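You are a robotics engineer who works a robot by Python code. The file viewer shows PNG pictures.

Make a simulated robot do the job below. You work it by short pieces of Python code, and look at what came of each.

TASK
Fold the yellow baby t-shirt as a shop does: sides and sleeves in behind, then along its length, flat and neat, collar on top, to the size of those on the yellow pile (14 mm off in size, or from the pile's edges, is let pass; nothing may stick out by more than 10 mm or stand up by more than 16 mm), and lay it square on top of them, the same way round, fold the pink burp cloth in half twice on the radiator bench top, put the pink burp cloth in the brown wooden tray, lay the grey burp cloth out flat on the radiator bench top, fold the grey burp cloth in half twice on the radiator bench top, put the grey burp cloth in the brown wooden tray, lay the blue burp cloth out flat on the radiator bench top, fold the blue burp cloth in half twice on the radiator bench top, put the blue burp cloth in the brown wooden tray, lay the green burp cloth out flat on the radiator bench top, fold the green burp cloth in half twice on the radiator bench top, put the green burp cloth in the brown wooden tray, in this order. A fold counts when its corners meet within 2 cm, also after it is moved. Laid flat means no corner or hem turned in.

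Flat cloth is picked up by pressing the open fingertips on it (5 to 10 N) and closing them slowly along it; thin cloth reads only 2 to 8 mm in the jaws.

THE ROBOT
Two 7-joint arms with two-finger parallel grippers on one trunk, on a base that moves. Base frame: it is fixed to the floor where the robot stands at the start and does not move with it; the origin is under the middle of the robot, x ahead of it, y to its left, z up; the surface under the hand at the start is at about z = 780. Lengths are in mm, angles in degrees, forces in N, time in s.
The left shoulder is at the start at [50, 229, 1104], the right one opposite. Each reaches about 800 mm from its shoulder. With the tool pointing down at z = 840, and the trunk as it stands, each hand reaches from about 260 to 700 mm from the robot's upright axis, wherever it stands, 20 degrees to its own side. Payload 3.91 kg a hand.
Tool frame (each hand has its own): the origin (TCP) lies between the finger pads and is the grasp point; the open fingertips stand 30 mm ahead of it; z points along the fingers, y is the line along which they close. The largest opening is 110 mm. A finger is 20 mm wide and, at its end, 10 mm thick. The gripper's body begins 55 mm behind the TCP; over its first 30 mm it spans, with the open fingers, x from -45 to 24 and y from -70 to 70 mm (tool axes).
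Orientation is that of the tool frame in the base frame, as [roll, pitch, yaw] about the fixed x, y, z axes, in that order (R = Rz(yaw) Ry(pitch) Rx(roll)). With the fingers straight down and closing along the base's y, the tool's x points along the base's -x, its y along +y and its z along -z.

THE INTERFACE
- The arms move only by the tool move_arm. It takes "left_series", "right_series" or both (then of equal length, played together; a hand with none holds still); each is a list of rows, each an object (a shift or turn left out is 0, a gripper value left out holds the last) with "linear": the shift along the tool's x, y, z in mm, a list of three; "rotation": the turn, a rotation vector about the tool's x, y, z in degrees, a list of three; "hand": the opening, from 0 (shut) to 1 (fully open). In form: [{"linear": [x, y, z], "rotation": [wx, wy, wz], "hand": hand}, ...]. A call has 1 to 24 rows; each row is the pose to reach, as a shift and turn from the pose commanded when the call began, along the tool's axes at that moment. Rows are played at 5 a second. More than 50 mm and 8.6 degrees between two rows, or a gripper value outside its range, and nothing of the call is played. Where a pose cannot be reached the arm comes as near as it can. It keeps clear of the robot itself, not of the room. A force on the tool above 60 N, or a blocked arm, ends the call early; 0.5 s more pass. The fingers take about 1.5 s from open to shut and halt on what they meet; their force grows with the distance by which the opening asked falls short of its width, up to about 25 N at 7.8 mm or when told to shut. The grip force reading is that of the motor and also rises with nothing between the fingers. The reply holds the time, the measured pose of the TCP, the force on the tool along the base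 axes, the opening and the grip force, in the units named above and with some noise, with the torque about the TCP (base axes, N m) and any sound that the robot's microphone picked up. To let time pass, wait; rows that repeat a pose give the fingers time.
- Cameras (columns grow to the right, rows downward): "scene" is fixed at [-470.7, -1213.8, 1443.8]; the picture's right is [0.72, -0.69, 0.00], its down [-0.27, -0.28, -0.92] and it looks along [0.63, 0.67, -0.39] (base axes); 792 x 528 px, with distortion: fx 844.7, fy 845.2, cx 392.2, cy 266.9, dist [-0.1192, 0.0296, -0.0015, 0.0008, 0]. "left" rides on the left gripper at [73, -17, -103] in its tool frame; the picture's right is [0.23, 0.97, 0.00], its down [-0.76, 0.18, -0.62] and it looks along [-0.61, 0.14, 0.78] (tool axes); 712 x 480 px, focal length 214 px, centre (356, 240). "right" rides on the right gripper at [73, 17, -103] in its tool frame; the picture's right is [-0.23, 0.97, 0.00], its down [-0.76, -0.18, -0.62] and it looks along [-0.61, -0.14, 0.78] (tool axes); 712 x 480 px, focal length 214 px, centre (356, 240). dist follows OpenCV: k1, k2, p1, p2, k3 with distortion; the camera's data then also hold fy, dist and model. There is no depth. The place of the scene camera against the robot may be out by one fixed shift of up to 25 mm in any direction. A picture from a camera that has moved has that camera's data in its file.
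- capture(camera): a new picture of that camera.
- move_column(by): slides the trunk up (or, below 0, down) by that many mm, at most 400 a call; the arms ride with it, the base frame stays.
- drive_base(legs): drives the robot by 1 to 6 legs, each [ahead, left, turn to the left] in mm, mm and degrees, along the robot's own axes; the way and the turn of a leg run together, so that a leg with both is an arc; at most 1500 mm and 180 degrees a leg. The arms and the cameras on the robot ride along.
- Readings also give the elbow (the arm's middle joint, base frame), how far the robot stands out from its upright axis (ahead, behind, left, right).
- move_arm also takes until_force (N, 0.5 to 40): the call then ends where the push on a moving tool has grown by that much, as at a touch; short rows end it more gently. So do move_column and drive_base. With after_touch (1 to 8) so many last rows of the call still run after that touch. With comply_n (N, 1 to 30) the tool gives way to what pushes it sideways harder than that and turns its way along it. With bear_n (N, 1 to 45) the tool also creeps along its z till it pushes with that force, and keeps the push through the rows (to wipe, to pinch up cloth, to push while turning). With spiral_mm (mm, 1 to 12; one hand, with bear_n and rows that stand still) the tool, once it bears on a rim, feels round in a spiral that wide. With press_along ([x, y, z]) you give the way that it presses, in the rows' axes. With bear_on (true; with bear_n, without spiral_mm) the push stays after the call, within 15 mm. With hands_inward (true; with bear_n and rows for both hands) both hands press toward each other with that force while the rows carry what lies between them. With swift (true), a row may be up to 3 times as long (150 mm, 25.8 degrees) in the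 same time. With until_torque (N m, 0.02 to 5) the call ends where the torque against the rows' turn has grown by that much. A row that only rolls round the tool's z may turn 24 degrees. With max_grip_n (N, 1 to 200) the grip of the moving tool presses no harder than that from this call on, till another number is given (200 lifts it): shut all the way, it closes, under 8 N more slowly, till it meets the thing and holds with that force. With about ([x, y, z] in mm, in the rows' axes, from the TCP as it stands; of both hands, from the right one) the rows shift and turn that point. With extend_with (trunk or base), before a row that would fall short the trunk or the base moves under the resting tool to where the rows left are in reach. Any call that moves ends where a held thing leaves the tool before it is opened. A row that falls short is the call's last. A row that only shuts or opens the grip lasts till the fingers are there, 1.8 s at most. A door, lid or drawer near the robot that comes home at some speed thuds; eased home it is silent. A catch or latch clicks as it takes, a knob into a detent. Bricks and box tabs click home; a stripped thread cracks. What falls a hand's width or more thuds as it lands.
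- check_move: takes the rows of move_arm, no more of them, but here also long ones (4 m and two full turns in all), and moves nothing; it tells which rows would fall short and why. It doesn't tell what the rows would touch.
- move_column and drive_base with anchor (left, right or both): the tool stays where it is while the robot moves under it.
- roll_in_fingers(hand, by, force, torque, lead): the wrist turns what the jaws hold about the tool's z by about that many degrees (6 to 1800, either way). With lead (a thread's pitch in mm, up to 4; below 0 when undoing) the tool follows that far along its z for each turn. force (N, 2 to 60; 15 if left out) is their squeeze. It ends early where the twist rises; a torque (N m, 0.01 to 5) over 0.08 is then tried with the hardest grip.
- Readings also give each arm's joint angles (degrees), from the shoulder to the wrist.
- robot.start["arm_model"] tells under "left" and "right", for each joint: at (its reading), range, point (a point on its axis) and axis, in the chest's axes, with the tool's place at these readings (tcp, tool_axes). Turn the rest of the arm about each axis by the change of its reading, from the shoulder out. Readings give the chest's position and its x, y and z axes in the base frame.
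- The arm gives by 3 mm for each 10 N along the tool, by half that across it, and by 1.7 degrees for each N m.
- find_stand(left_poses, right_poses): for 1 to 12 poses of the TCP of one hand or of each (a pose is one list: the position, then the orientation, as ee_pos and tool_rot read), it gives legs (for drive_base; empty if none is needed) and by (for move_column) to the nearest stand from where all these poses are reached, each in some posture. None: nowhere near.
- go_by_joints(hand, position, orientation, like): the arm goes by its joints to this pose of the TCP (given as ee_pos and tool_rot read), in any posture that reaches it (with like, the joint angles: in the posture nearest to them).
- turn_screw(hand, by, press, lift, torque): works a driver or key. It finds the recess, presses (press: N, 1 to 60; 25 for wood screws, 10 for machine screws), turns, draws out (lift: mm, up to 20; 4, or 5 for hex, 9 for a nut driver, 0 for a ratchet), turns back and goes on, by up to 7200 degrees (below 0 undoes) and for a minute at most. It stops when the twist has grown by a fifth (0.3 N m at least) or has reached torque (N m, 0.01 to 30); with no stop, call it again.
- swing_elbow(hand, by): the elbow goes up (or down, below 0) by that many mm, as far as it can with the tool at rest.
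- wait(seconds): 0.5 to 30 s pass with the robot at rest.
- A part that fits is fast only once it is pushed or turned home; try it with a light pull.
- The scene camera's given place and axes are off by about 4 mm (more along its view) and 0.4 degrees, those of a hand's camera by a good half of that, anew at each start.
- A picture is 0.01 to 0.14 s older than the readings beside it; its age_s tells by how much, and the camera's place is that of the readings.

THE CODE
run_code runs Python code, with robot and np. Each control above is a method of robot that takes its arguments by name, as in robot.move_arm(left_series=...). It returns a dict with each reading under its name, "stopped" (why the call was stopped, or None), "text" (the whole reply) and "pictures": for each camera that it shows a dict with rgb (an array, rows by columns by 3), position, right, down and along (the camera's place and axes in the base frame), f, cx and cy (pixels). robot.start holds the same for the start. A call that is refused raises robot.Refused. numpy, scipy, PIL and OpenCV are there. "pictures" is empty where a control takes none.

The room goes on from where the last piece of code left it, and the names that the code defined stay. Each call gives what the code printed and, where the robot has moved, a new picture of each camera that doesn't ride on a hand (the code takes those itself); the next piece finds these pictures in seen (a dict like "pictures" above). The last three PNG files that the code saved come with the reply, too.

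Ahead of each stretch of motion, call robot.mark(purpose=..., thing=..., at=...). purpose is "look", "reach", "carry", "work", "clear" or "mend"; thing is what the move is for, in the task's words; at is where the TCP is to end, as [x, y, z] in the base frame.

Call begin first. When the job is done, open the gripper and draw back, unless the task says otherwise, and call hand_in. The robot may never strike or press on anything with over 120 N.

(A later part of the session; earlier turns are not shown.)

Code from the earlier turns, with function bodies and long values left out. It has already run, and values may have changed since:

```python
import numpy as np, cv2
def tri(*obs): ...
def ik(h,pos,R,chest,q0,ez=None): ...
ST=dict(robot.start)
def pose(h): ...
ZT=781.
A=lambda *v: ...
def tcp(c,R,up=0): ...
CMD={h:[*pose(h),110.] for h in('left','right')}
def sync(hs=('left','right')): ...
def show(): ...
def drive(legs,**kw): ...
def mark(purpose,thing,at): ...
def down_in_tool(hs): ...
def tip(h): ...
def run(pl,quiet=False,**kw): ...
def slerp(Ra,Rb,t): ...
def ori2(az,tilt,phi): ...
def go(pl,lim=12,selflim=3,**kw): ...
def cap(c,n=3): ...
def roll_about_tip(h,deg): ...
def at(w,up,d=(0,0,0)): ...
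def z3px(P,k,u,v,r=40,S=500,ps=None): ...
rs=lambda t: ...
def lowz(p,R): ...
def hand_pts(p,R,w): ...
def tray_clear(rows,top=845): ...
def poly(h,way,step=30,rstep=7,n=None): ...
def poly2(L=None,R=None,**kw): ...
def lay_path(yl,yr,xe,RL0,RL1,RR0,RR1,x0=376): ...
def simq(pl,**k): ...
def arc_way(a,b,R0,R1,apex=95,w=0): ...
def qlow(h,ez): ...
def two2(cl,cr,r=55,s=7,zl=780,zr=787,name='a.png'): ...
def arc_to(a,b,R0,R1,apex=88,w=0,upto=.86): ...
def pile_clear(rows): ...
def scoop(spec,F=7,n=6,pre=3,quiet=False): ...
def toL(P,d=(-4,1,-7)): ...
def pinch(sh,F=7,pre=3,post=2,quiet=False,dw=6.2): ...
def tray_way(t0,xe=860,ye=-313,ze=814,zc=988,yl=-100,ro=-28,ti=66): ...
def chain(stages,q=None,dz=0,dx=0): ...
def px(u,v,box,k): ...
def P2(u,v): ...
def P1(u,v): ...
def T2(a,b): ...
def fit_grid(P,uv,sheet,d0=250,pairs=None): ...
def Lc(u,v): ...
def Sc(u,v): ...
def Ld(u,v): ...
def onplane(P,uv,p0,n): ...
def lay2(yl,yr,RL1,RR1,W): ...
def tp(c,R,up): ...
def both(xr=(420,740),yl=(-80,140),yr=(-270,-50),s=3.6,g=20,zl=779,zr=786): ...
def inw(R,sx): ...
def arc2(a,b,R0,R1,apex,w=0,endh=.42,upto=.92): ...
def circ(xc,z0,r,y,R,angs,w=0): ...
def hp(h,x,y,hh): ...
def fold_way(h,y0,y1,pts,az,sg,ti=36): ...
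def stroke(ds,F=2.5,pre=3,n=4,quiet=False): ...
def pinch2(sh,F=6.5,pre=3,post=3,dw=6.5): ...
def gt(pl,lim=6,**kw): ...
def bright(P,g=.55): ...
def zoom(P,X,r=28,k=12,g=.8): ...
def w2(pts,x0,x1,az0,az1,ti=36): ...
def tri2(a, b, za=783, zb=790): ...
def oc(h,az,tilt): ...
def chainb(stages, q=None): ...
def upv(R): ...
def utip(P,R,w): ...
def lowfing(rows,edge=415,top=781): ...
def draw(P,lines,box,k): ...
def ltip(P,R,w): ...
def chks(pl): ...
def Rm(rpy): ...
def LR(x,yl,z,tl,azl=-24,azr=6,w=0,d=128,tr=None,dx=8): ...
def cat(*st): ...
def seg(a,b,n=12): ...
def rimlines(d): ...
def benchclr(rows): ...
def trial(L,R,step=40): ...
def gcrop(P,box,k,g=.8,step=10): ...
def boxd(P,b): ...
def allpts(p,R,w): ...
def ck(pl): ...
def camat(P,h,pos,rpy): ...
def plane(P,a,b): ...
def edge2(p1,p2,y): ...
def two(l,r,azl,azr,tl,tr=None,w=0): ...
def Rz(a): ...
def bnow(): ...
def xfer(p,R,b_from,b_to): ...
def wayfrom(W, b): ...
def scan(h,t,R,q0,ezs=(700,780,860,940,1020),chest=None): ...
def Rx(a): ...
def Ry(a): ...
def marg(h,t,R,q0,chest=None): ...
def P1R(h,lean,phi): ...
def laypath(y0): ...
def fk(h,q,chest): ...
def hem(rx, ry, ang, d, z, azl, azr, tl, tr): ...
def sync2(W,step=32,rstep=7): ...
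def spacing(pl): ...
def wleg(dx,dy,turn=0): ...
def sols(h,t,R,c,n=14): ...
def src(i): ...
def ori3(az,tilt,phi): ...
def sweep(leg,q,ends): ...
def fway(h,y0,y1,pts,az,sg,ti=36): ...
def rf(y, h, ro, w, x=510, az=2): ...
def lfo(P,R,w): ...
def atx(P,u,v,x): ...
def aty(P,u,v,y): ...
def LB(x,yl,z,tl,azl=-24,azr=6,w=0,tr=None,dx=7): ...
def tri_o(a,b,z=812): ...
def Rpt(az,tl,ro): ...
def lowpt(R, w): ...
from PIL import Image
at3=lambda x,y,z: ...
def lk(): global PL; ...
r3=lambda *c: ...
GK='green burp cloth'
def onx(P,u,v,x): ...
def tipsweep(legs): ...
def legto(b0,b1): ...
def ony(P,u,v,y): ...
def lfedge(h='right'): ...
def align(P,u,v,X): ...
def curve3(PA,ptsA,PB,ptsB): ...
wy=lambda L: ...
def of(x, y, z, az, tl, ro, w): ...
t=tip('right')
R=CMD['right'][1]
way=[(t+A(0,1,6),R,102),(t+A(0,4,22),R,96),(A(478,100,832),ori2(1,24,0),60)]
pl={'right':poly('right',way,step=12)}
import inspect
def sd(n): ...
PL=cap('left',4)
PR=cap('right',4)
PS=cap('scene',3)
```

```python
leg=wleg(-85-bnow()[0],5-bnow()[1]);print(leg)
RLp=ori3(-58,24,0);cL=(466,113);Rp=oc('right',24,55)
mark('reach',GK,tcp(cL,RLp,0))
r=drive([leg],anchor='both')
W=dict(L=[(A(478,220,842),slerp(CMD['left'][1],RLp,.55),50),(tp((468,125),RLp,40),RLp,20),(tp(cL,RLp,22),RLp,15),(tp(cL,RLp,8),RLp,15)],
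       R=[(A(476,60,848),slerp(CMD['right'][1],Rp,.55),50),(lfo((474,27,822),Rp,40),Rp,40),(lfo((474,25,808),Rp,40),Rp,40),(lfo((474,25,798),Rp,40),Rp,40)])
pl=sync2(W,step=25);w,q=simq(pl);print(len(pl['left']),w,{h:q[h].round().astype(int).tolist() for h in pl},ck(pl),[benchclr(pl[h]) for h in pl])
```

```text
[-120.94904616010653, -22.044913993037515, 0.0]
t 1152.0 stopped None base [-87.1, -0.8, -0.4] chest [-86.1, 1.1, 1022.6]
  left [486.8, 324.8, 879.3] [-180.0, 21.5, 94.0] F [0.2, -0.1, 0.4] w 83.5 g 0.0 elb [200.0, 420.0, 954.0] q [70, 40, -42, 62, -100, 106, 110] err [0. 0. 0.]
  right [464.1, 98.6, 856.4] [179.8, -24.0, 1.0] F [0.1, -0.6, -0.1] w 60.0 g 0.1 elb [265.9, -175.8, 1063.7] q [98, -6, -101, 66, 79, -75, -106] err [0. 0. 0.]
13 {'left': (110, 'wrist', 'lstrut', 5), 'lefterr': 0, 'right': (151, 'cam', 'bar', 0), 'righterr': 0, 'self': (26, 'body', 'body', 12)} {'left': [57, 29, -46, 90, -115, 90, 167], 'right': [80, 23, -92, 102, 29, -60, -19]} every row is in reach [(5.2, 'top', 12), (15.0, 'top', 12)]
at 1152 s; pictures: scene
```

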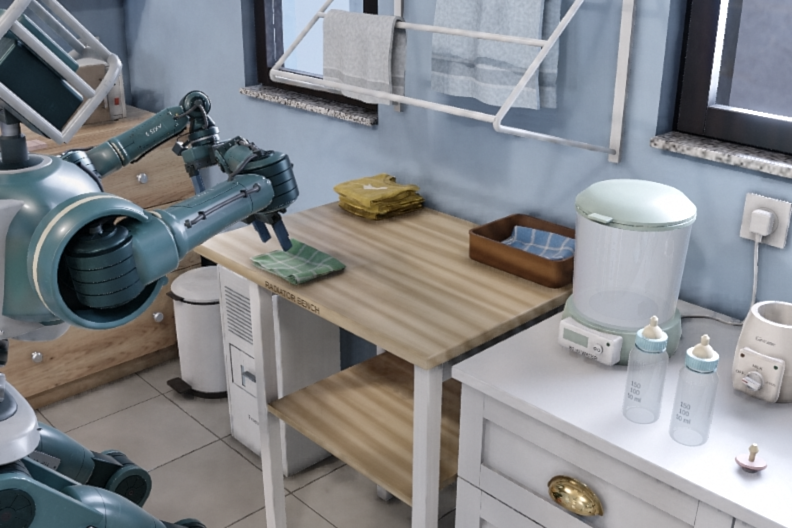

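```python
print([j['range'] for j in robot.start['arm_model']['left']['joints']] if 'joints' in robot.start['arm_model']['left'] else robot.start['arm_model']['left'])
RLg=oc('left',-30,66);RRg=oc('right',10,50)
Wall=cat(W,dict(L=[(tp((425,113),RLp,0),RLp,15),(tp((425,114),RLp,20),RLp,18),(A(396,124,822),slerp(RLp,RLg,.45),40),(A(366,142,800),slerp(RLp,RLg,.9),56),(ltip((372,144,750),RLg,56),RLg,56),(ltip((403,128,748),RLg,56),RLg,56),(A(409,125,783),RLg,0)],
  R=[(lfo((433,25,791),Rp,40),Rp,40),(lfo((433,25,809),Rp,40),Rp,42),(A(415,20,834),oc('right',19,54),48),(A(382,14,822),oc('right',13,52),52),(ltip((370,10,768),RRg,52),RRg,52),(ltip((403,6,768),RRg,52),RRg,52),(A(415,4,788),RRg,0)]),
  cat(LB(420,125,812,62,-30,10,tr=50,dx=6),LB(460,125,870,58,-29,9,tr=54),LB(500,125,936,62,-28,8)))
pa=sync2(Wall,step=30);print(len(pa['left']),simq(pa)[0])
q={h:np.array(ST[h+'_joint angles'],float) for h in CMD};c=np.array(ST['chest position'],float)
for i in range(len(pa['left'])):
    out=[]
    for h in CMD:
        q[h],e,pts=ik(h,pa[h][i][0],pa[h][i][1],c,q[h]);out+=[(pa[h][i][0]+30*pa[h][i][1][:,2]).round().astype(int).tolist(),round(e,1),q[h].round().astype(int).tolist()]
    if i%3==0: print(i,*out)
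```

```text
{'at': [123.27, 30.41, -95.25, 98.44, -59.73, 97.59, -110.73], 'range': [[-66.0, 170.0], [-23.0, 147.0], [-147.0, 147.0], [2.0, 144.0], [-164.0, 164.0], [-115.0, 115.0], [-172.0, 172.0]], 'point': [[50.0, 164.6, 0.0], [50.0, 229.0, 0.0], [117.1, 276.1, 44.0], [283.0, 368.7, 150.7], [333.2, 287.5, 173.0], [406.8, 99.1, 199.1], [406.6, 99.2, 144.1]], 'axis': [[0.0, -1.0, 0.0], [-0.5486, 0.0, 0.8361], [-0.7211, -0.5061, -0.4732], [0.5076, 0.0789, -0.858], [-0.3606, 0.9238, -0.1284], [0.9317, 0.3633, -0.0029], [0.004, -0.0024, 1.0]], 'slides': [False, False, False, False, False, False, False], 'tcp': [406.0, 99.5, 9.1], 'tool_axes': [[-0.9999, -0.01, 0.004], [-0.01, 0.9999, 0.0024], [-0.004, 0.0024, -1.0]]}
38 {'left': (110, 'wrist', 'lstrut', 5), 'lefterr': 0, 'right': (141, 'body', 'bar', 37), 'righterr': 0, 'self': (26, 'body', 'body', 11)}
0 [486, 301, 851] 0.0 [69, 41, -41, 66, -100, 105, 115] [476, 92, 834] 0.0 [98, -3, -100, 71, 78, -73, -99]
3 [481, 256, 846] 0.0 [65, 40, -40, 75, -101, 101, 130] [476, 73, 845] 0.0 [97, 8, -98, 84, 70, -66, -76]
6 [477, 205, 840] 0.0 [63, 37, -41, 83, -104, 97, 146] [477, 55, 848] 0.0 [93, 16, -96, 95, 56, -62, -52]
9 [474, 142, 832] 0.0 [61, 32, -43, 88, -110, 95, 161] [488, 39, 847] 0.0 [86, 21, -92, 101, 39, -61, -29]
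12 [454, 107, 787] 0.0 [55, 30, -46, 94, -116, 90, 169] [474, 32, 818] 0.0 [79, 23, -92, 105, 27, -62, -17]
15 [424, 112, 814] 0.0 [53, 34, -44, 108, -119, 92, 169] [444, 30, 834] 0.0 [80, 24, -91, 112, 27, -69, -14]
18 [401, 122, 822] 0.0 [48, 43, -46, 123, -129, 84, 161] [420, 21, 834] 0.0 [80, 24, -91, 117, 26, -76, -10]
21 [379, 134, 818] 0.0 [39, 53, -48, 134, -143, 69, 152] [397, 17, 832] 0.0 [79, 23, -91, 121, 26, -83, -5]
24 [366, 142, 799] 0.0 [24, 61, -47, 137, -164, 48, 144] [382, 14, 821] 0.0 [78, 21, -92, 122, 25, -89, -2]
27 [413, 122, 774] 0.0 [15, 46, -36, 125, -162, 42, 121] [419, 8, 788] 0.0 [75, 21, -93, 113, 24, -83, -3]
30 [409, 125, 779] 0.0 [15, 47, -36, 126, -162, 43, 122] [415, 4, 788] 0.0 [75, 21, -93, 114, 24, -83, -3]
33 [435, 125, 836] 0.0 [31, 45, -37, 126, -147, 58, 119] [441, 8, 843] 0.0 [81, 21, -89, 112, 30, -84, -7]
36 [485, 125, 910] 0.0 [46, 40, -36, 117, -138, 67, 115] [492, 8, 917] 0.0 [87, 20, -85, 105, 31, -81, -11]
at 1152 s; pictures: none, as the robot has not moved
```

```python
RLp=ori3(-61,24,0);cL=(466,114)
W=dict(L=[(A(478,220,842),slerp(CMD['left'][1],RLp,.55),50),(tp((468,126),RLp,42),RLp,20),(tp(cL,RLp,24),RLp,15),(tp(cL,RLp,10),RLp,15)],
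       R=[(A(476,60,848),slerp(CMD['right'][1],Rp,.55),50),(lfo((474,27,822),Rp,40),Rp,40),(lfo((474,25,810),Rp,40),Rp,40),(lfo((474,25,800),Rp,40),Rp,40)])
pl=sync2(W,step=25);mark('reach',GK,tcp(cL,RLp,0));go(pl,selflim=15)
PL=cap('left',4);PR=cap('right',4)
Image.fromarray(np.hstack([gcrop(PL,(240,70,460,290),3.6,.9),gcrop(PR,(260,70,480,290),3.6,.9)])).save('a.png')
both((400,600),(-20,180),(-50,150),4,10,782,790)
```

```text
{'left': (108, 'wrist', 'lstrut'), 'right': (151, 'cam', 'bar'), 'self': (30, 'body', 'body')}
  reply: ['stops so far: 3']
t 1155.2 stopped None base [-87.2, -0.8, -0.4] chest [-86.4, 0.9, 1023.1]
  left [463.6, 117.9, 821.5] [-179.7, 24.1, 119.1] F [0.1, -0.2, -0.1] w 14.2 g 0.0 elb [210.0, 365.1, 890.1] q [59, 29, -47, 88, -113, 90, 164] err [-0.  -0.4 -0.2]
  right [466.9, 22.4, 841.6] [-125.1, 0.0, -65.9] F [-0.4, -1.0, 0.3] w 40.0 g 0.0 elb [252.0, -331.1, 979.2] q [82, 23, -93, 102, 29, -60, -17] err [-0.4  0.4 -0.2]
[(155, 'wrist', 'bar'), (220, 'body', 'bar')] (29, 'body', 'body')
at 1155 s; pictures: scene, a.png, o.png
```

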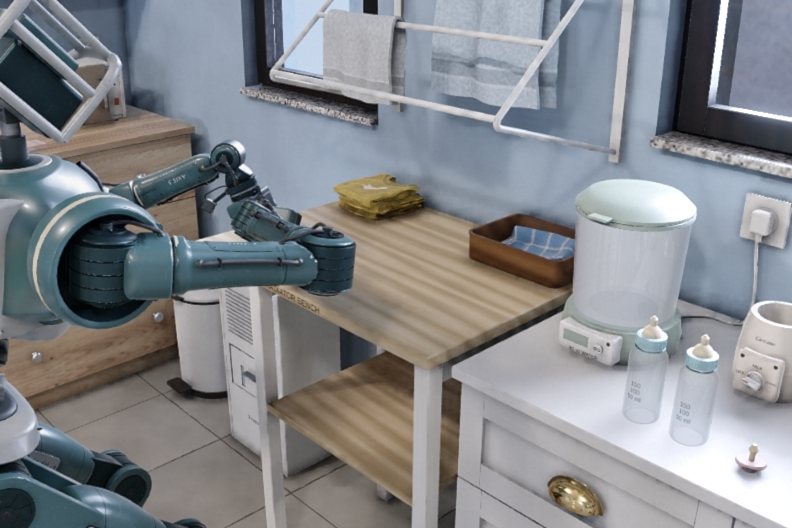

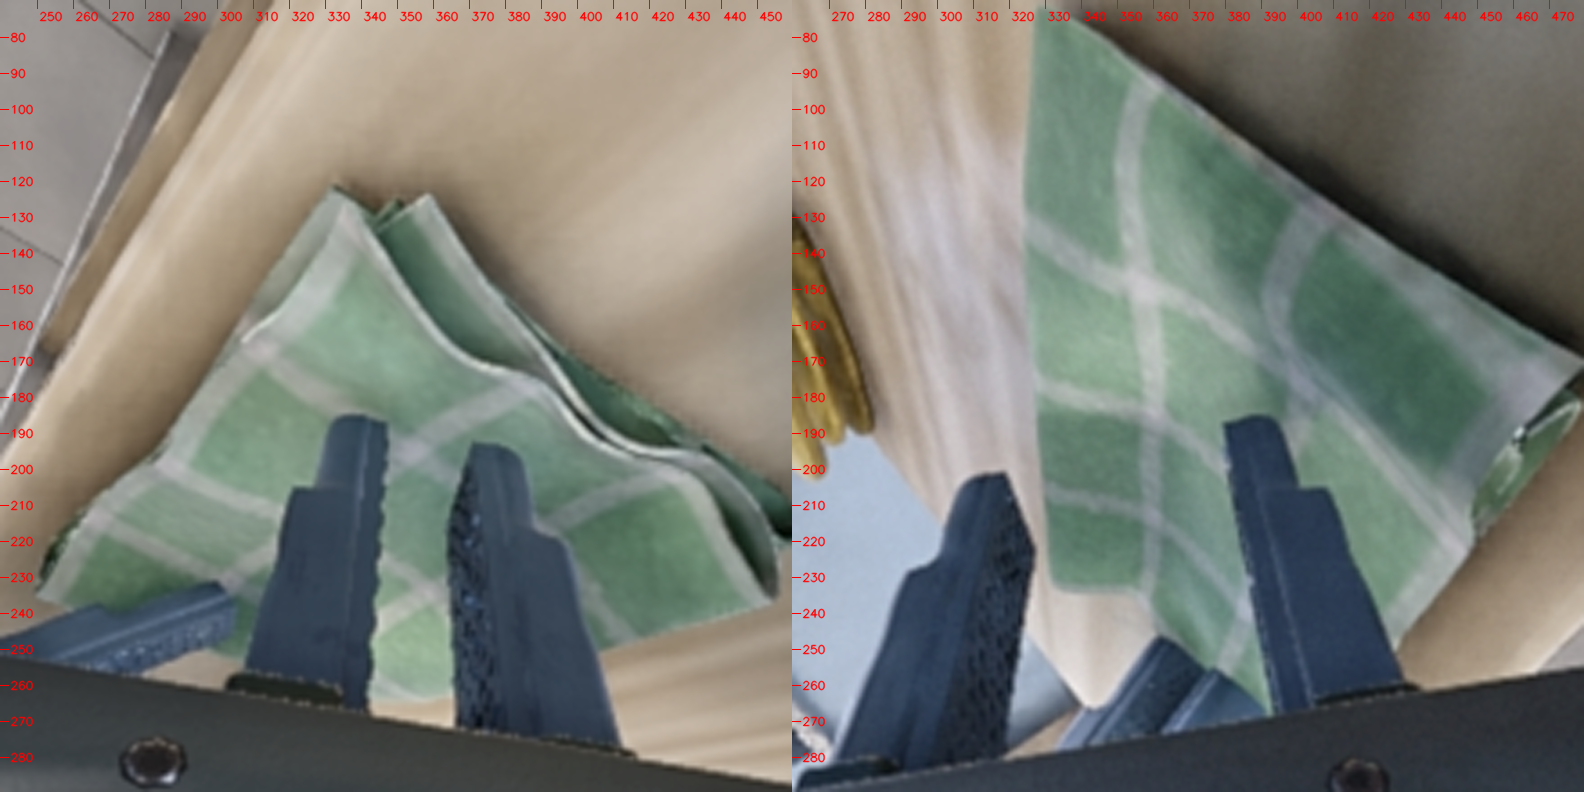

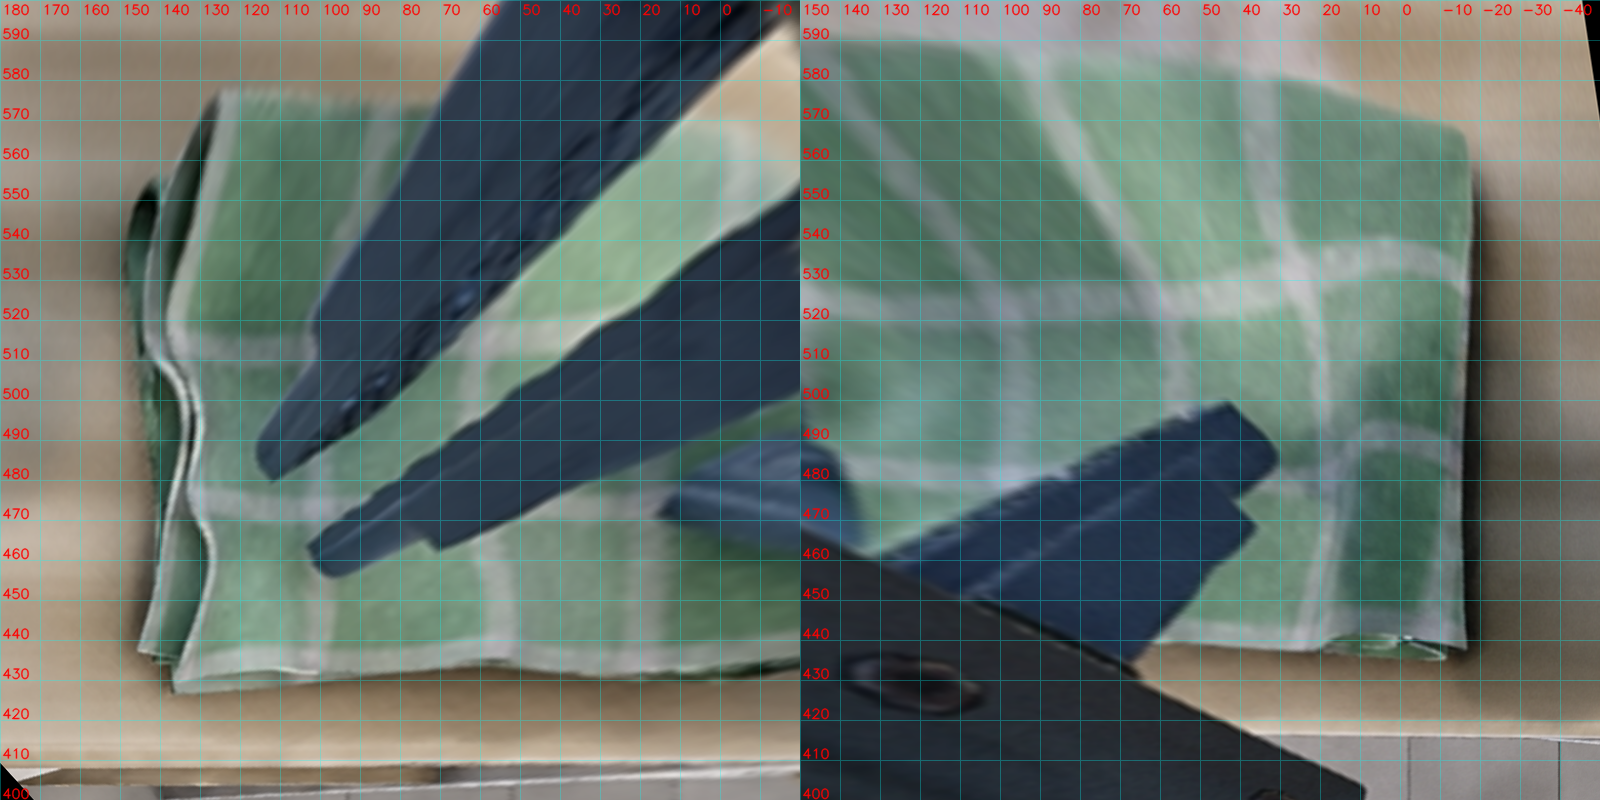

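```python
cL=(469,114)
W=dict(L=[(tp(cL,RLp,2),RLp,15)],R=[(lfo((476,25,791),Rp,40),Rp,40)])
mark('work',GK,tcp((427,114),RLp,0));go(sync2(W,step=6),selflim=10,quiet=True)
for h in('left','right'):
    p,R,w=CMD[h];run({h:[(p,R,w)]*4},bear_n=5.5,press_along=down_in_tool([h]),bear_on=True,quiet=True)
print([ST[h+'_ft_force'] for h in CMD],round(pose('left')[0][2]-tcp((0,0),RLp)[2]+ZT,1),(tip('right')-upv(Rp)*30).round(1))
sync()
pl={h:[(CMD[h][0]+A(d*i/7,0,0),CMD[h][1],CMD[h][2]) for i in range(1,8)] for h,d in(('left',-42),('right',-42))}
if min(ST[h+'_ft_force'][2] for h in CMD)>2.5: go(pl,selflim=10)
PL=cap('left',4);PR=cap('right',4)
Image.fromarray(np.hstack([gcrop(PL,(240,70,460,290),3.6,.9),gcrop(PR,(260,70,480,290),3.6,.9)])).save('a.png')
both((370,570),(-20,180),(-50,150),4,10,780,789)
```

```text
{'left': (158, 'wrist', 'bar'), 'right': (223, 'body', 'bar'), 'self': (30, 'body', 'body')}
  reply: ['stops so far: 3']
  reply: ['stops so far: 3']
  reply: ['stops so far: 3']
[[-0.2, -0.1, 5.0], [-0.7, -1.2, 4.3]] 778.8 [475.9  24.7 787.2]
{'left': (167, 'wrist', 'bar'), 'right': (233, 'body', 'bar'), 'self': (30, 'body', 'body')}
  reply: ['stops so far: 3']
t 1159.9 stopped None base [-87.2, -0.8, -0.4] chest [-86.9, 0.9, 1023.3]
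  left [425.3, 117.9, 809.7] [179.8, 24.4, 119.0] F [1.9, 0.2, 6.4] w 14.2 g 0.0 elb [189.0, 385.0, 875.2] q [54, 33, -47, 99, -114, 89, 169] err [0.8 0.2 0.2]
  right [428.2, 22.1, 828.2] [-124.7, -0.1, -66.0] F [0.8, -0.9, 4.9] w 39.2 g 0.0 elb [246.9, -338.0, 963.9] q [78, 24, -94, 110, 24, -65, -13] err [ 1.1  0.4 -0.7]
[(194, 'wrist', 'bar'), (256, 'body', 'bar')] (30, 'body', 'body')
at 1160 s; pictures: scene, a.png, o.png
```

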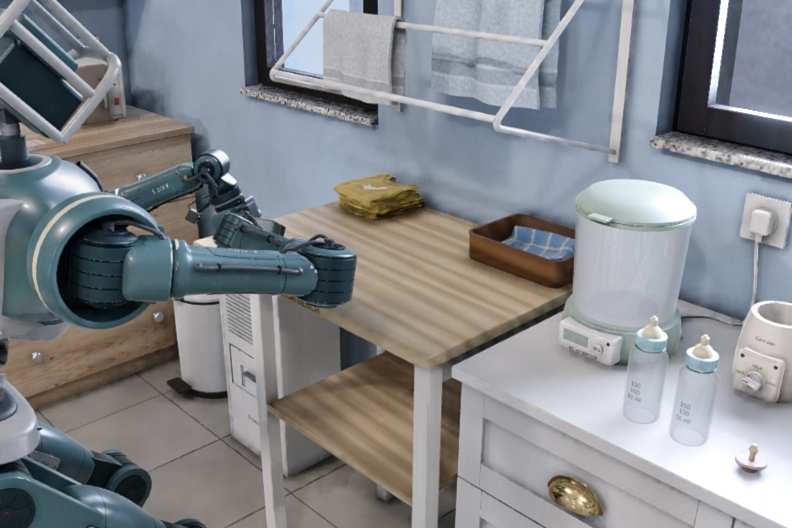

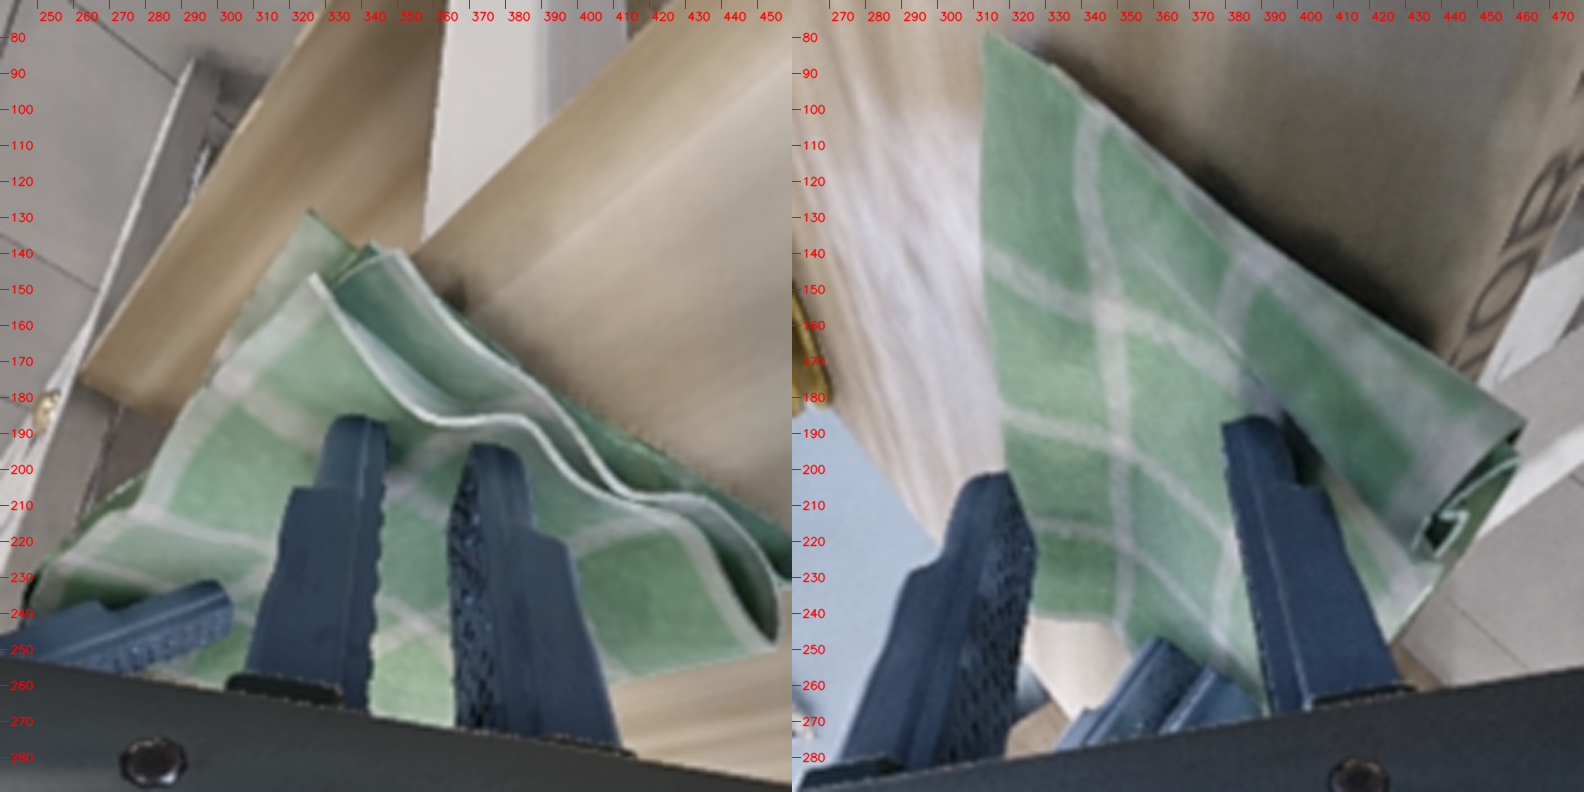

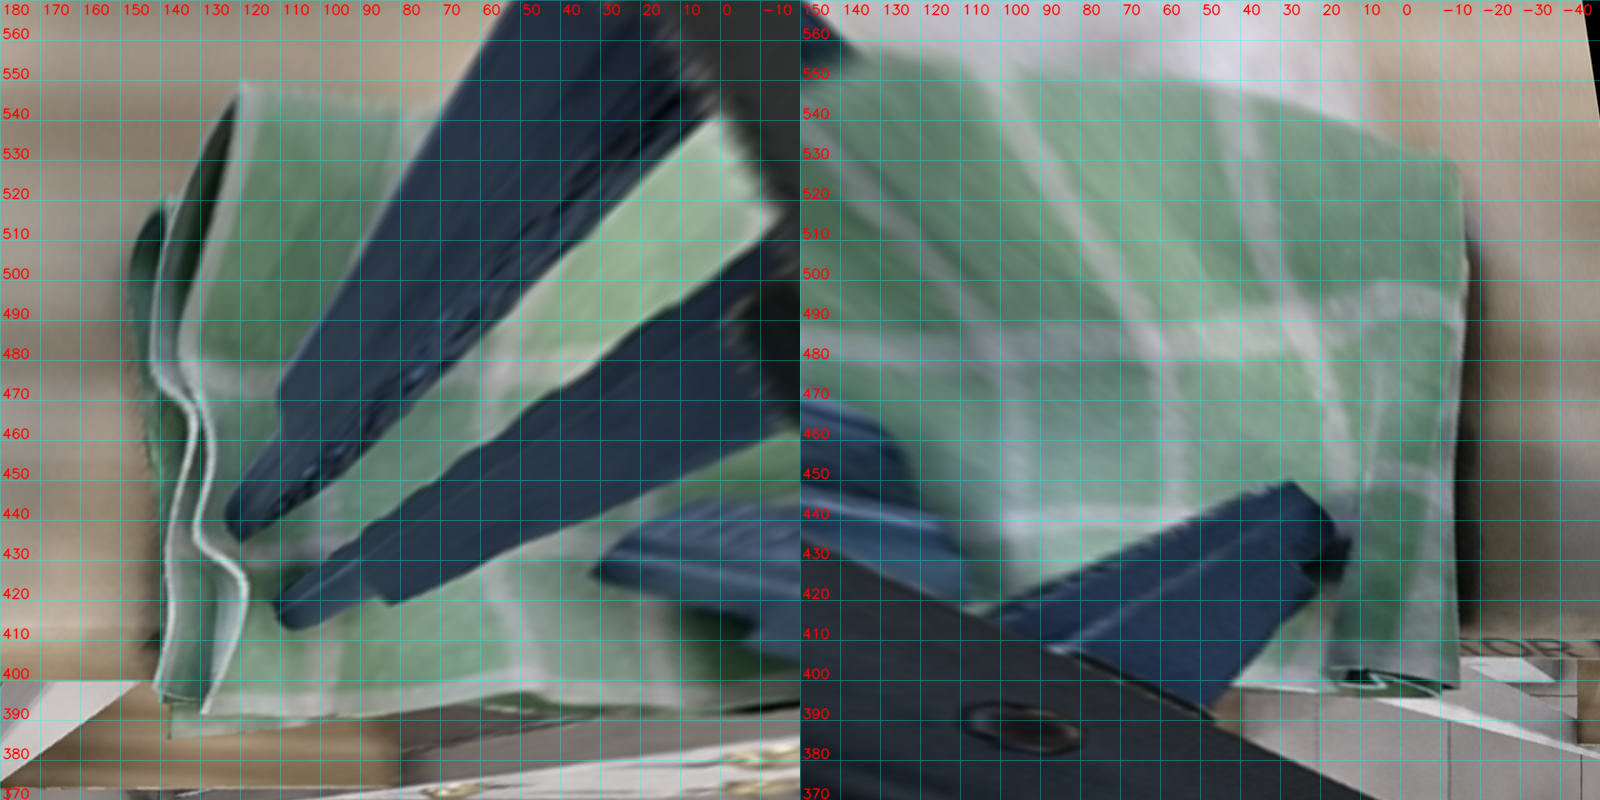

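```python
tl,tr=tip('left'),tip('right')
W=dict(L=[(tl+A(0,1,22),RLp,18),(A(396,124,824),slerp(RLp,RLg,.45),40),(A(364,142,802),slerp(RLp,RLg,.9),56),(ltip((370,143,750),RLg,56),RLg,56)],
       R=[(tr+A(0,0,20),Rp,42),(A(415,20,837),oc('right',19,54),48),(A(381,14,825),oc('right',13,52),52),(ltip((369,10,768),RRg,52),RRg,52)])
pl=sync2(W,step=22);w,q=simq(pl);print(len(pl['left']),w,{h:q[h].round().astype(int).tolist() for h in pl},ck(pl),[benchclr(pl[h][3:]) for h in pl])
for h in pl: print([ (p+30*R[:,2]-upv(R)*(w/2+5)).round().astype(int).tolist() for p,R,w in pl[h]])
PL0,PR0=PL,PR
mark('reach',GK,A(408,125,783)-30*RLg[:,2]);go(pl,selflim=10)
PL=cap('left',4);PR=cap('right',4)
Image.fromarray(np.hstack([gcrop(PL,(300,90,460,250),5,.9),gcrop(PR,(270,90,430,250),5,.9)])).save('a.png');print(PL['position'],PR['position'])
```

```text
13 {'left': (181, 'wrist', 'bar', 0), 'lefterr': 0, 'right': (240, 'body', 'bar', 1), 'righterr': 0, 'self': (30, 'body', 'body', 0)} {'left': [7, 50, -32, 131, -164, 41, 123], 'right': [76, 19, -95, 118, 23, -88, 1]} every row is in reach [(25.1, 'top', 9), (26.2, 'top', 9)]
[[443, 115, 804], [414, 103, 809], [405, 106, 813], [395, 110, 814], [385, 114, 814], [376, 119, 812], [369, 124, 808], [361, 130, 802], [354, 137, 794], [349, 142, 786], [348, 146, 776], [354, 147, 764], [368, 144, 745]]
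[[436, 26, 810], [433, 25, 812], [427, 23, 813], [418, 20, 814], [408, 17, 814], [400, 15, 814], [392, 13, 813], [383, 12, 812], [374, 11, 809], [367, 10, 806], [363, 10, 802], [363, 10, 790], [366, 9, 764]]
{'left': (181, 'wrist', 'bar'), 'right': (240, 'body', 'bar'), 'self': (30, 'body', 'body')}
  reply: ['stops so far: 3']
t 1163.1 stopped None base [-87.2, -0.8, -0.4] chest [-86.6, 1.1, 1021.9]
  left [356.4, 151.7, 785.1] [114.1, -0.2, 60.1] F [-0.1, -0.4, 0.1] w 55.2 g 0.1 elb [6.0, 456.9, 815.1] q [7, 49, -31, 131, -163, 41, 121] err [0. 0. 0.]
  right [362.4, 9.4, 804.8] [-130.2, 0.1, -80.1] F [0.2, -0.8, 0.3] w 50.5 g 0.1 elb [251.0, -314.1, 945.0] q [75, 20, -95, 118, 23, -88, 2] err [-0.4  0.5 -2.4]
[(350, 'body', 'bar'), (308, 'elbow', 'rstrut')] (84, 'body', 'body')
[303.67125 264.36325 812.829  ] [284.95956 -77.26708 856.21624]
at 1163 s; pictures: scene, a.png
```

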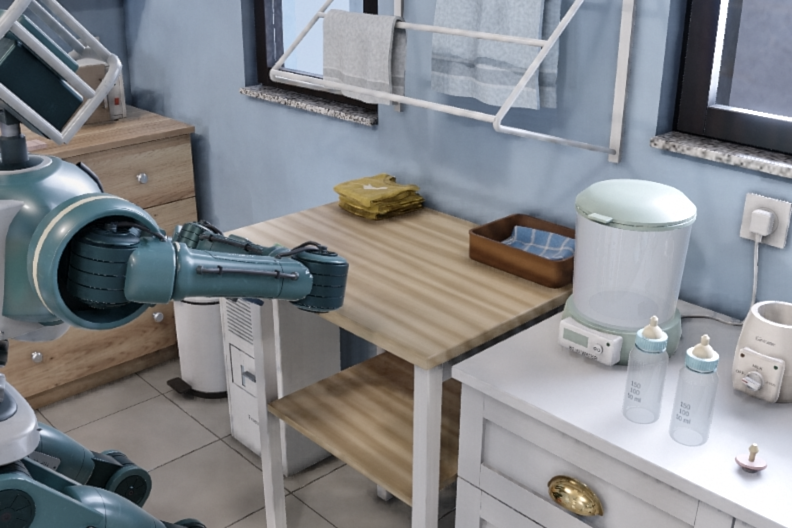

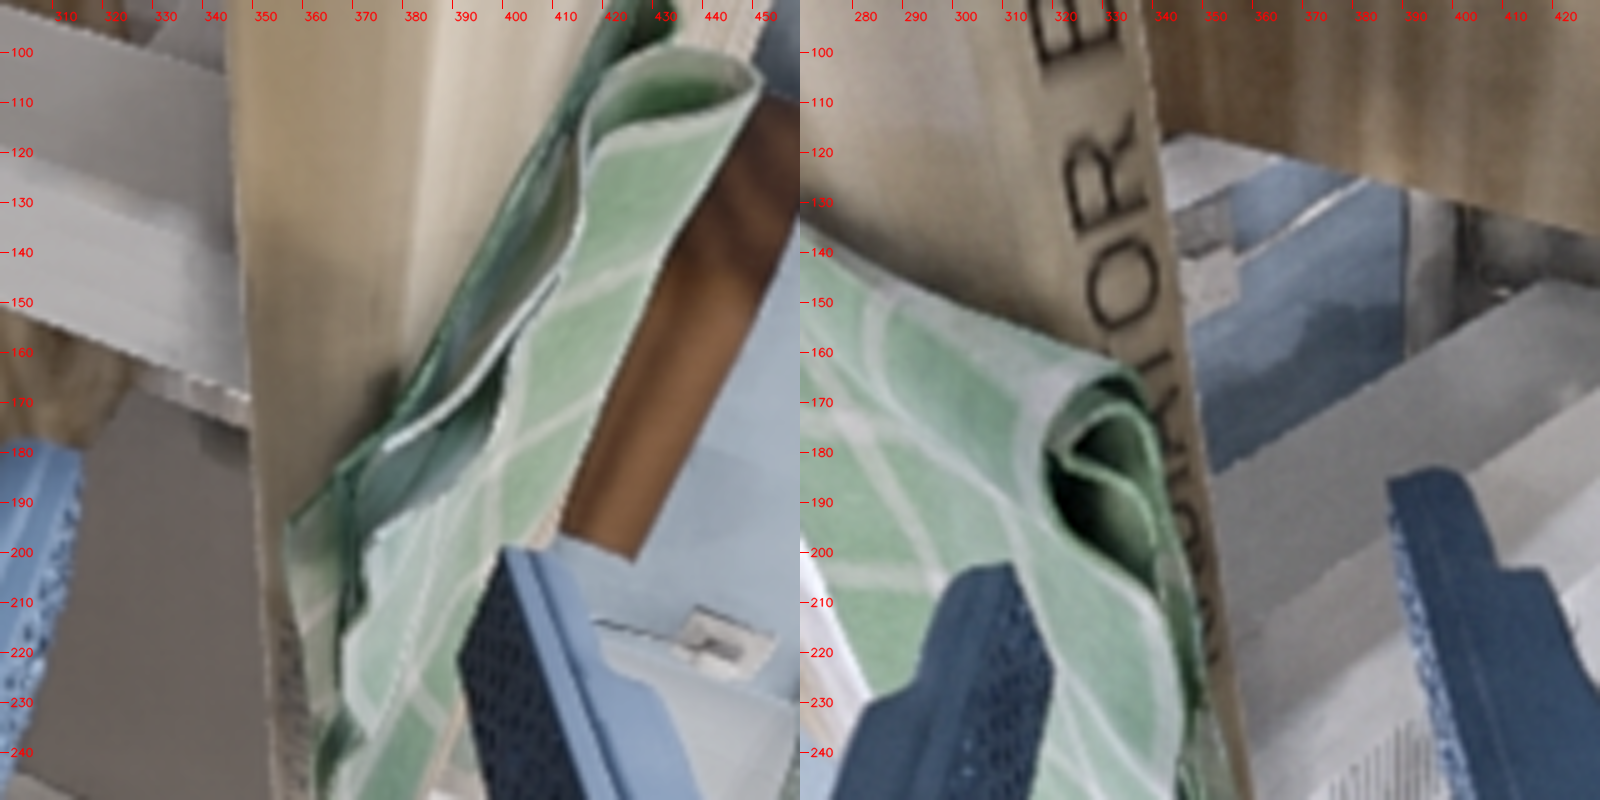

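```python
print('L1',tri((PL0,325.5,128),(PL,357,194)),'L2',tri((PL0,342,137),(PL,367,183.5)),'L3',tri((PL0,349.5,139.5),(PL,376.5,179.5)),'L4',tri((PL0,326.5,146),(PL,374,198)))
print('edge L',[atx(PL,381,135,x).tolist() for x in(411,414,417)],'bottom',[atx(PL,347.5,135,x).tolist() for x in(411,414,417)])
print('outer loop',tri((PR0,462,189),(PR,332,163.5)),'inner',tri((PR0,458,196),(PR,332,171)))
print('top layer near fold',[atx(PR,319,190,x).tolist() for x in(395,400)],'bottom',[atx(PR,348,205,x).tolist() for x in(395,400)])
print('edge R',[atx(PR,315,110,x).tolist() for x in(414,418,422)],[atx(PR,340,110,x).tolist() for x in(414,418,422)])
print('far loop of top half',tri((PL0,453,249),(PL,450,104)))
Image.fromarray(np.hstack([gcrop(PL,(330,150,430,290),6,.9),gcrop(PR,(290,140,390,280),6,.9)])).save('a.png')
```

```text
L1 (array([390. , 130.9, 768.3]), [1.8, 1.8]) L2 (array([398.5, 135.7, 772.3]), [1.9, 1.9]) L3 (array([399.9, 141.8, 778.8]), [2.1, 2.1]) L4 (array([392.3, 131.5, 781.4]), [1.5, 1.5])
edge L [[411.0, 171.6, 774.6], [414.0, 169.0, 773.5], [417.0, 166.4, 772.5]] bottom [[411.0, 162.9, 750.9], [414.0, 160.0, 749.2], [417.0, 157.2, 747.5]]
outer loop (array([398.1, -13.5, 787.7]), [0.9, 0.9]) inner (array([397.7,  -9.4, 788.8]), [0.5, 0.5])
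top layer near fold [[395.0, -3.7, 802.6], [400.0, -0.4, 800.2]] bottom [[395.0, 20.0, 782.7], [400.0, 24.5, 779.4]]
edge R [[414.0, -41.3, 781.3], [418.0, -40.2, 779.0], [422.0, -39.1, 776.7]] [[414.0, -36.4, 762.9], [418.0, -35.1, 760.0], [422.0, -33.8, 757.1]]
far loop of top half (array([509. , 138.6, 800. ]), [2.3, 2.3])
at 1163 s; pictures: a.png
```

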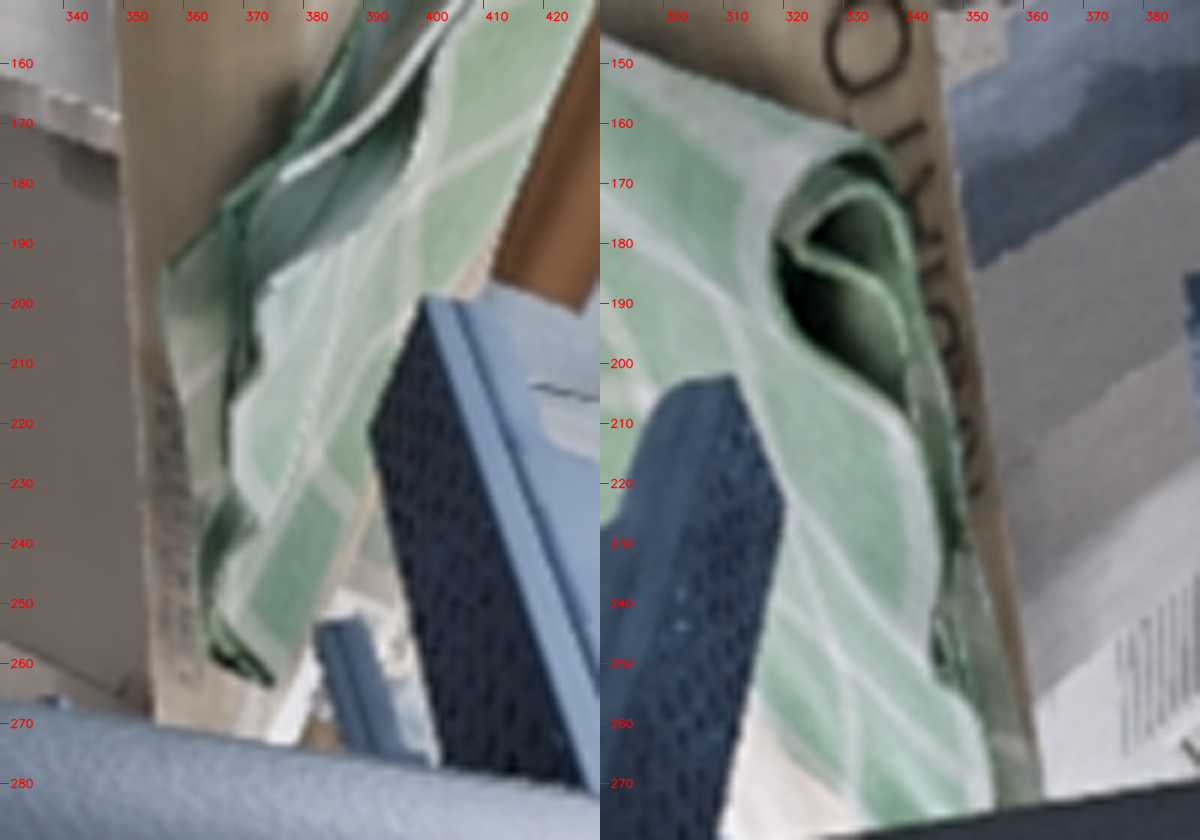

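```python
def LG(x,yl,z,tl,azl=-24,azr=6,w=0,tr=None,dx=7): return LR(x,yl,z,tl,azl,azr,w,112,tr,dx)
W=dict(L=[(ltip((387,133,747),RLg,56),RLg,56),(ltip((402,124,748),RLg,56),RLg,56)],R=[(ltip((387,8,767),RRg,52),RRg,52),(ltip((403,7,768),RRg,52),RRg,52)])
pl=sync2(W,step=11)
for P_,Q_,w,wc in (((403.5,123,754),(405,7,771),50,50),((404,123,761),(407,6,774),42,42),((404,123,768),(408,6,778),33,33),((404.5,123,775),(409,6,781),26,26),((406,122,781),(411,5,784),19,19),((409,121,784),(413,5,786),14,14),((411,120,785),(415,5,788),7,0),((411,120,785),(415,5,788),4,0),((411,120,785),(415,5,788),4,0),((411,120,785),(415,5,788),4,0)):
    pl['left'].append((ltip(P_,RLg,w)-30*RLg[:,2],RLg,wc));pl['right'].append((ltip(Q_,RRg,min(w,47))-30*RRg[:,2],RRg,min(wc,47)))
print([float(lowfing([(r[0],r[1],max(r[2],4))],411,777)) for r in pl['left']],[float(lowfing([(r[0],r[1],max(r[2],4))],415,783)) for r in pl['right']])
plG=pl;print(simq(pl)[0],ck(pl))
G=dict(L=[(ltip((403,122,748),RLg,56),RLg,56),(A(411,120,786),RLg,0)],R=[(ltip((404,6,770),RRg,52),RRg,52),(A(416,5,790),RRg,0)])
Lf=cat(LG(422,120,814,62,-30,10,tr=50,dx=5),LG(460,120,870,58,-29,9,tr=54),LG(500,120,946,62,-28,8))
bTr=(116,-250,-0.4)
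Tr=cat(LG(760,-165,956,68,-26,4),LG(825,-188,953,69,-24,1),LG(888,-196,928,68,-23,0),LG(903,-196,917,66,-23,0),LG(903,-196,899,60,-22,0),LG(892,-196,877,51,-22,1),LG(874,-196,857,43,-22,1),LG(856,-196,842,36,-22,1),LG(843,-196,831,30,-22,1))
pa=sync2(cat(G,Lf,wayfrom(Tr,bTr)),step=30);print(len(pa['left']),ck(pa))
# landing, checked for the stand at the tray
w,q=simq(sync2(cat(G,Lf),step=30));print(w)
rows={h:[(t-30*R[:,2],R,0) for t,R,_ in Tr[k]] for h,k in(('left','L'),('right','R'))}
for i in range(len(rows['left'])):
    ww,q=simq({h:rows[h][i:i+1] for h in rows},chest=A(116,-250,1022),q=q);print(i,ww,tray_clear([(rows['left'][i][0]+A(4,-1,7),rows['left'][i][1],0)])[0],tray_clear(rows['right'][i:i+1])[0])
```

```text
[22.7, 20.2, 12.3, 4.5, 2.5, 2.0, 2.0, 1.5, 3.5, 0.5, 0.2, 0.0, 0.0, 0.0] [24.3, 23.8, 18.8, 10.3, 8.3, 6.3, 5.3, 4.3, 2.5, 3.0, 3.6, 4.6, 4.6, 4.6]
{'left': (316, 'body', 'bar', 9), 'lefterr': 0, 'right': (283, 'body', 'bar', 5), 'righterr': 0, 'self': (68, 'body', 'body', 4)} every row is in reach
25 every row is in reach
{'left': (141, 'body', 'bar', 12), 'lefterr': 0, 'right': (135, 'body', 'bar', 12), 'righterr': 0, 'self': (62, 'body', 'body', 9)}
0 {'left': (42, 'wrist', 'bar', 0), 'lefterr': 0, 'right': (37, 'wrist', 'bar', 0), 'righterr': 0, 'self': (60, 'body', 'body', 0)} 110.4 110.6
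1 {'left': (60, 'wrist', 'bar', 0), 'lefterr': 0, 'right': (31, 'fore', 'rstrut', 0), 'righterr': 0, 'self': (54, 'body', 'body', 0)} 90.1 97.7
2 {'left': (59, 'body', 'towel', 0), 'lefterr': 0, 'right': (31, 'body', 'rstrut', 0), 'righterr': 0, 'self': (50, 'body', 'body', 0)} 56.9 56.9
3 {'left': (65, 'body', 'towel', 0), 'lefterr': 0, 'right': (32, 'body', 'rstrut', 0), 'righterr': 0, 'self': (49, 'body', 'body', 0)} 49.6 50.1
4 {'left': (74, 'body', 'towel', 0), 'lefterr': 0, 'right': (31, 'fore', 'rstrut', 0), 'righterr': 0, 'self': (44, 'body', 'body', 0)} 42.9 43.1
5 {'left': (77, 'wrist', 'towel', 0), 'lefterr': 0, 'right': (22, 'wrist', 'rstrut', 0), 'righterr': 0, 'self': (39, 'body', 'body', 0)} 38.1 38.1
6 {'left': (74, 'wrist', 'towel', 0), 'lefterr': 0, 'right': (20, 'wrist', 'rstrut', 0), 'righterr': 0, 'self': (33, 'body', 'body', 0)} 33.4 35.4
7 {'left': (72, 'wrist', 'towel', 0), 'lefterr': 0, 'right': (18, 'wrist', 'rstrut', 0), 'righterr': 0, 'self': (28, 'body', 'body', 0)} 34.5 41.7
8 {'left': (67, 'wrist', 'towel', 0), 'lefterr': 0, 'right': (16, 'wrist', 'rstrut', 0), 'righterr': 0, 'self': (23, 'body', 'body', 0)} 25.4 29.1
at 1163 s; pictures: scene
```

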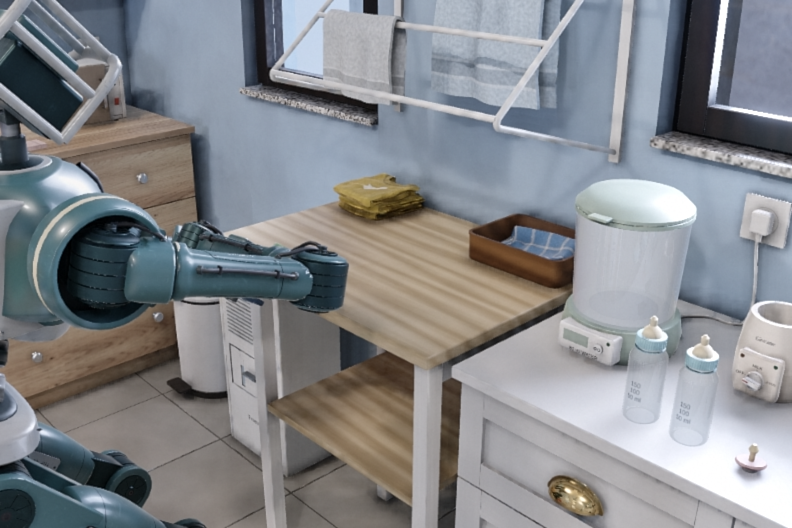

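```python
W=dict(L=[(ltip((387,133,747),RLg,56),RLg,56),(ltip((402,124,748),RLg,56),RLg,56)],R=[(ltip((387,8,767),RRg,52),RRg,52),(ltip((403,7,768),RRg,52),RRg,52)])
pl=sync2(W,step=11)
for P_,Q_,w,wc in (((403.5,123,754),(405,7,771),50,50),((404,123,761),(407,6,774),42,42),((404,123,768),(408,6,778),33,33),((404.5,123,775),(409,6,781),26,26),((406,122,781),(411,5,784),19,19),((409,121,784.5),(413,5,786),14,14),((411,120,786),(415,5,788),7,0),((411,120,786),(415,5,788),4,0),((411,120,786),(415,5,788),4,0),((411,120,786),(415,5,788),4,0)):
    pl['left'].append((ltip(P_,RLg,w)-30*RLg[:,2],RLg,wc));pl['right'].append((ltip(Q_,RRg,min(w,47))-30*RRg[:,2],RRg,min(wc,47)))
mark('reach',GK,pl['left'][-1][0]);go(pl,selflim=15)
PL=cap('left',4);PR=cap('right',4)
Image.fromarray(np.hstack([zoom(PL,tip('left'),64,6),zoom(PR,tip('right'),64,6)])).save('a.png')
```

```text
{'left': (316, 'body', 'bar'), 'right': (283, 'body', 'bar'), 'self': (68, 'body', 'body')}
  reply: ['stops so far: 3']
t 1166.1 stopped None base [-87.2, -0.8, -0.4] chest [-86.6, 0.9, 1022.5]
  left [387.4, 132.5, 799.3] [113.9, -0.1, 60.0] F [-0.1, -0.2, 0.3] w 5.0 g 5.2 elb [36.8, 428.2, 794.0] q [13, 42, -32, 127, -159, 46, 115] err [-0.6 -0.8 -0.7]
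  right [393.6, 1.9, 807.5] [-129.8, 0.2, -80.1] F [0.9, -0.9, 3.6] w 6.5 g 7.2 elb [250.0, -323.2, 951.1] q [76, 21, -94, 114, 24, -83, -2] err [-0.   0.7 -1.3]
[(318, 'body', 'bar'), (287, 'body', 'bar')] (73, 'body', 'body')
at 1166 s; pictures: scene, a.png
```

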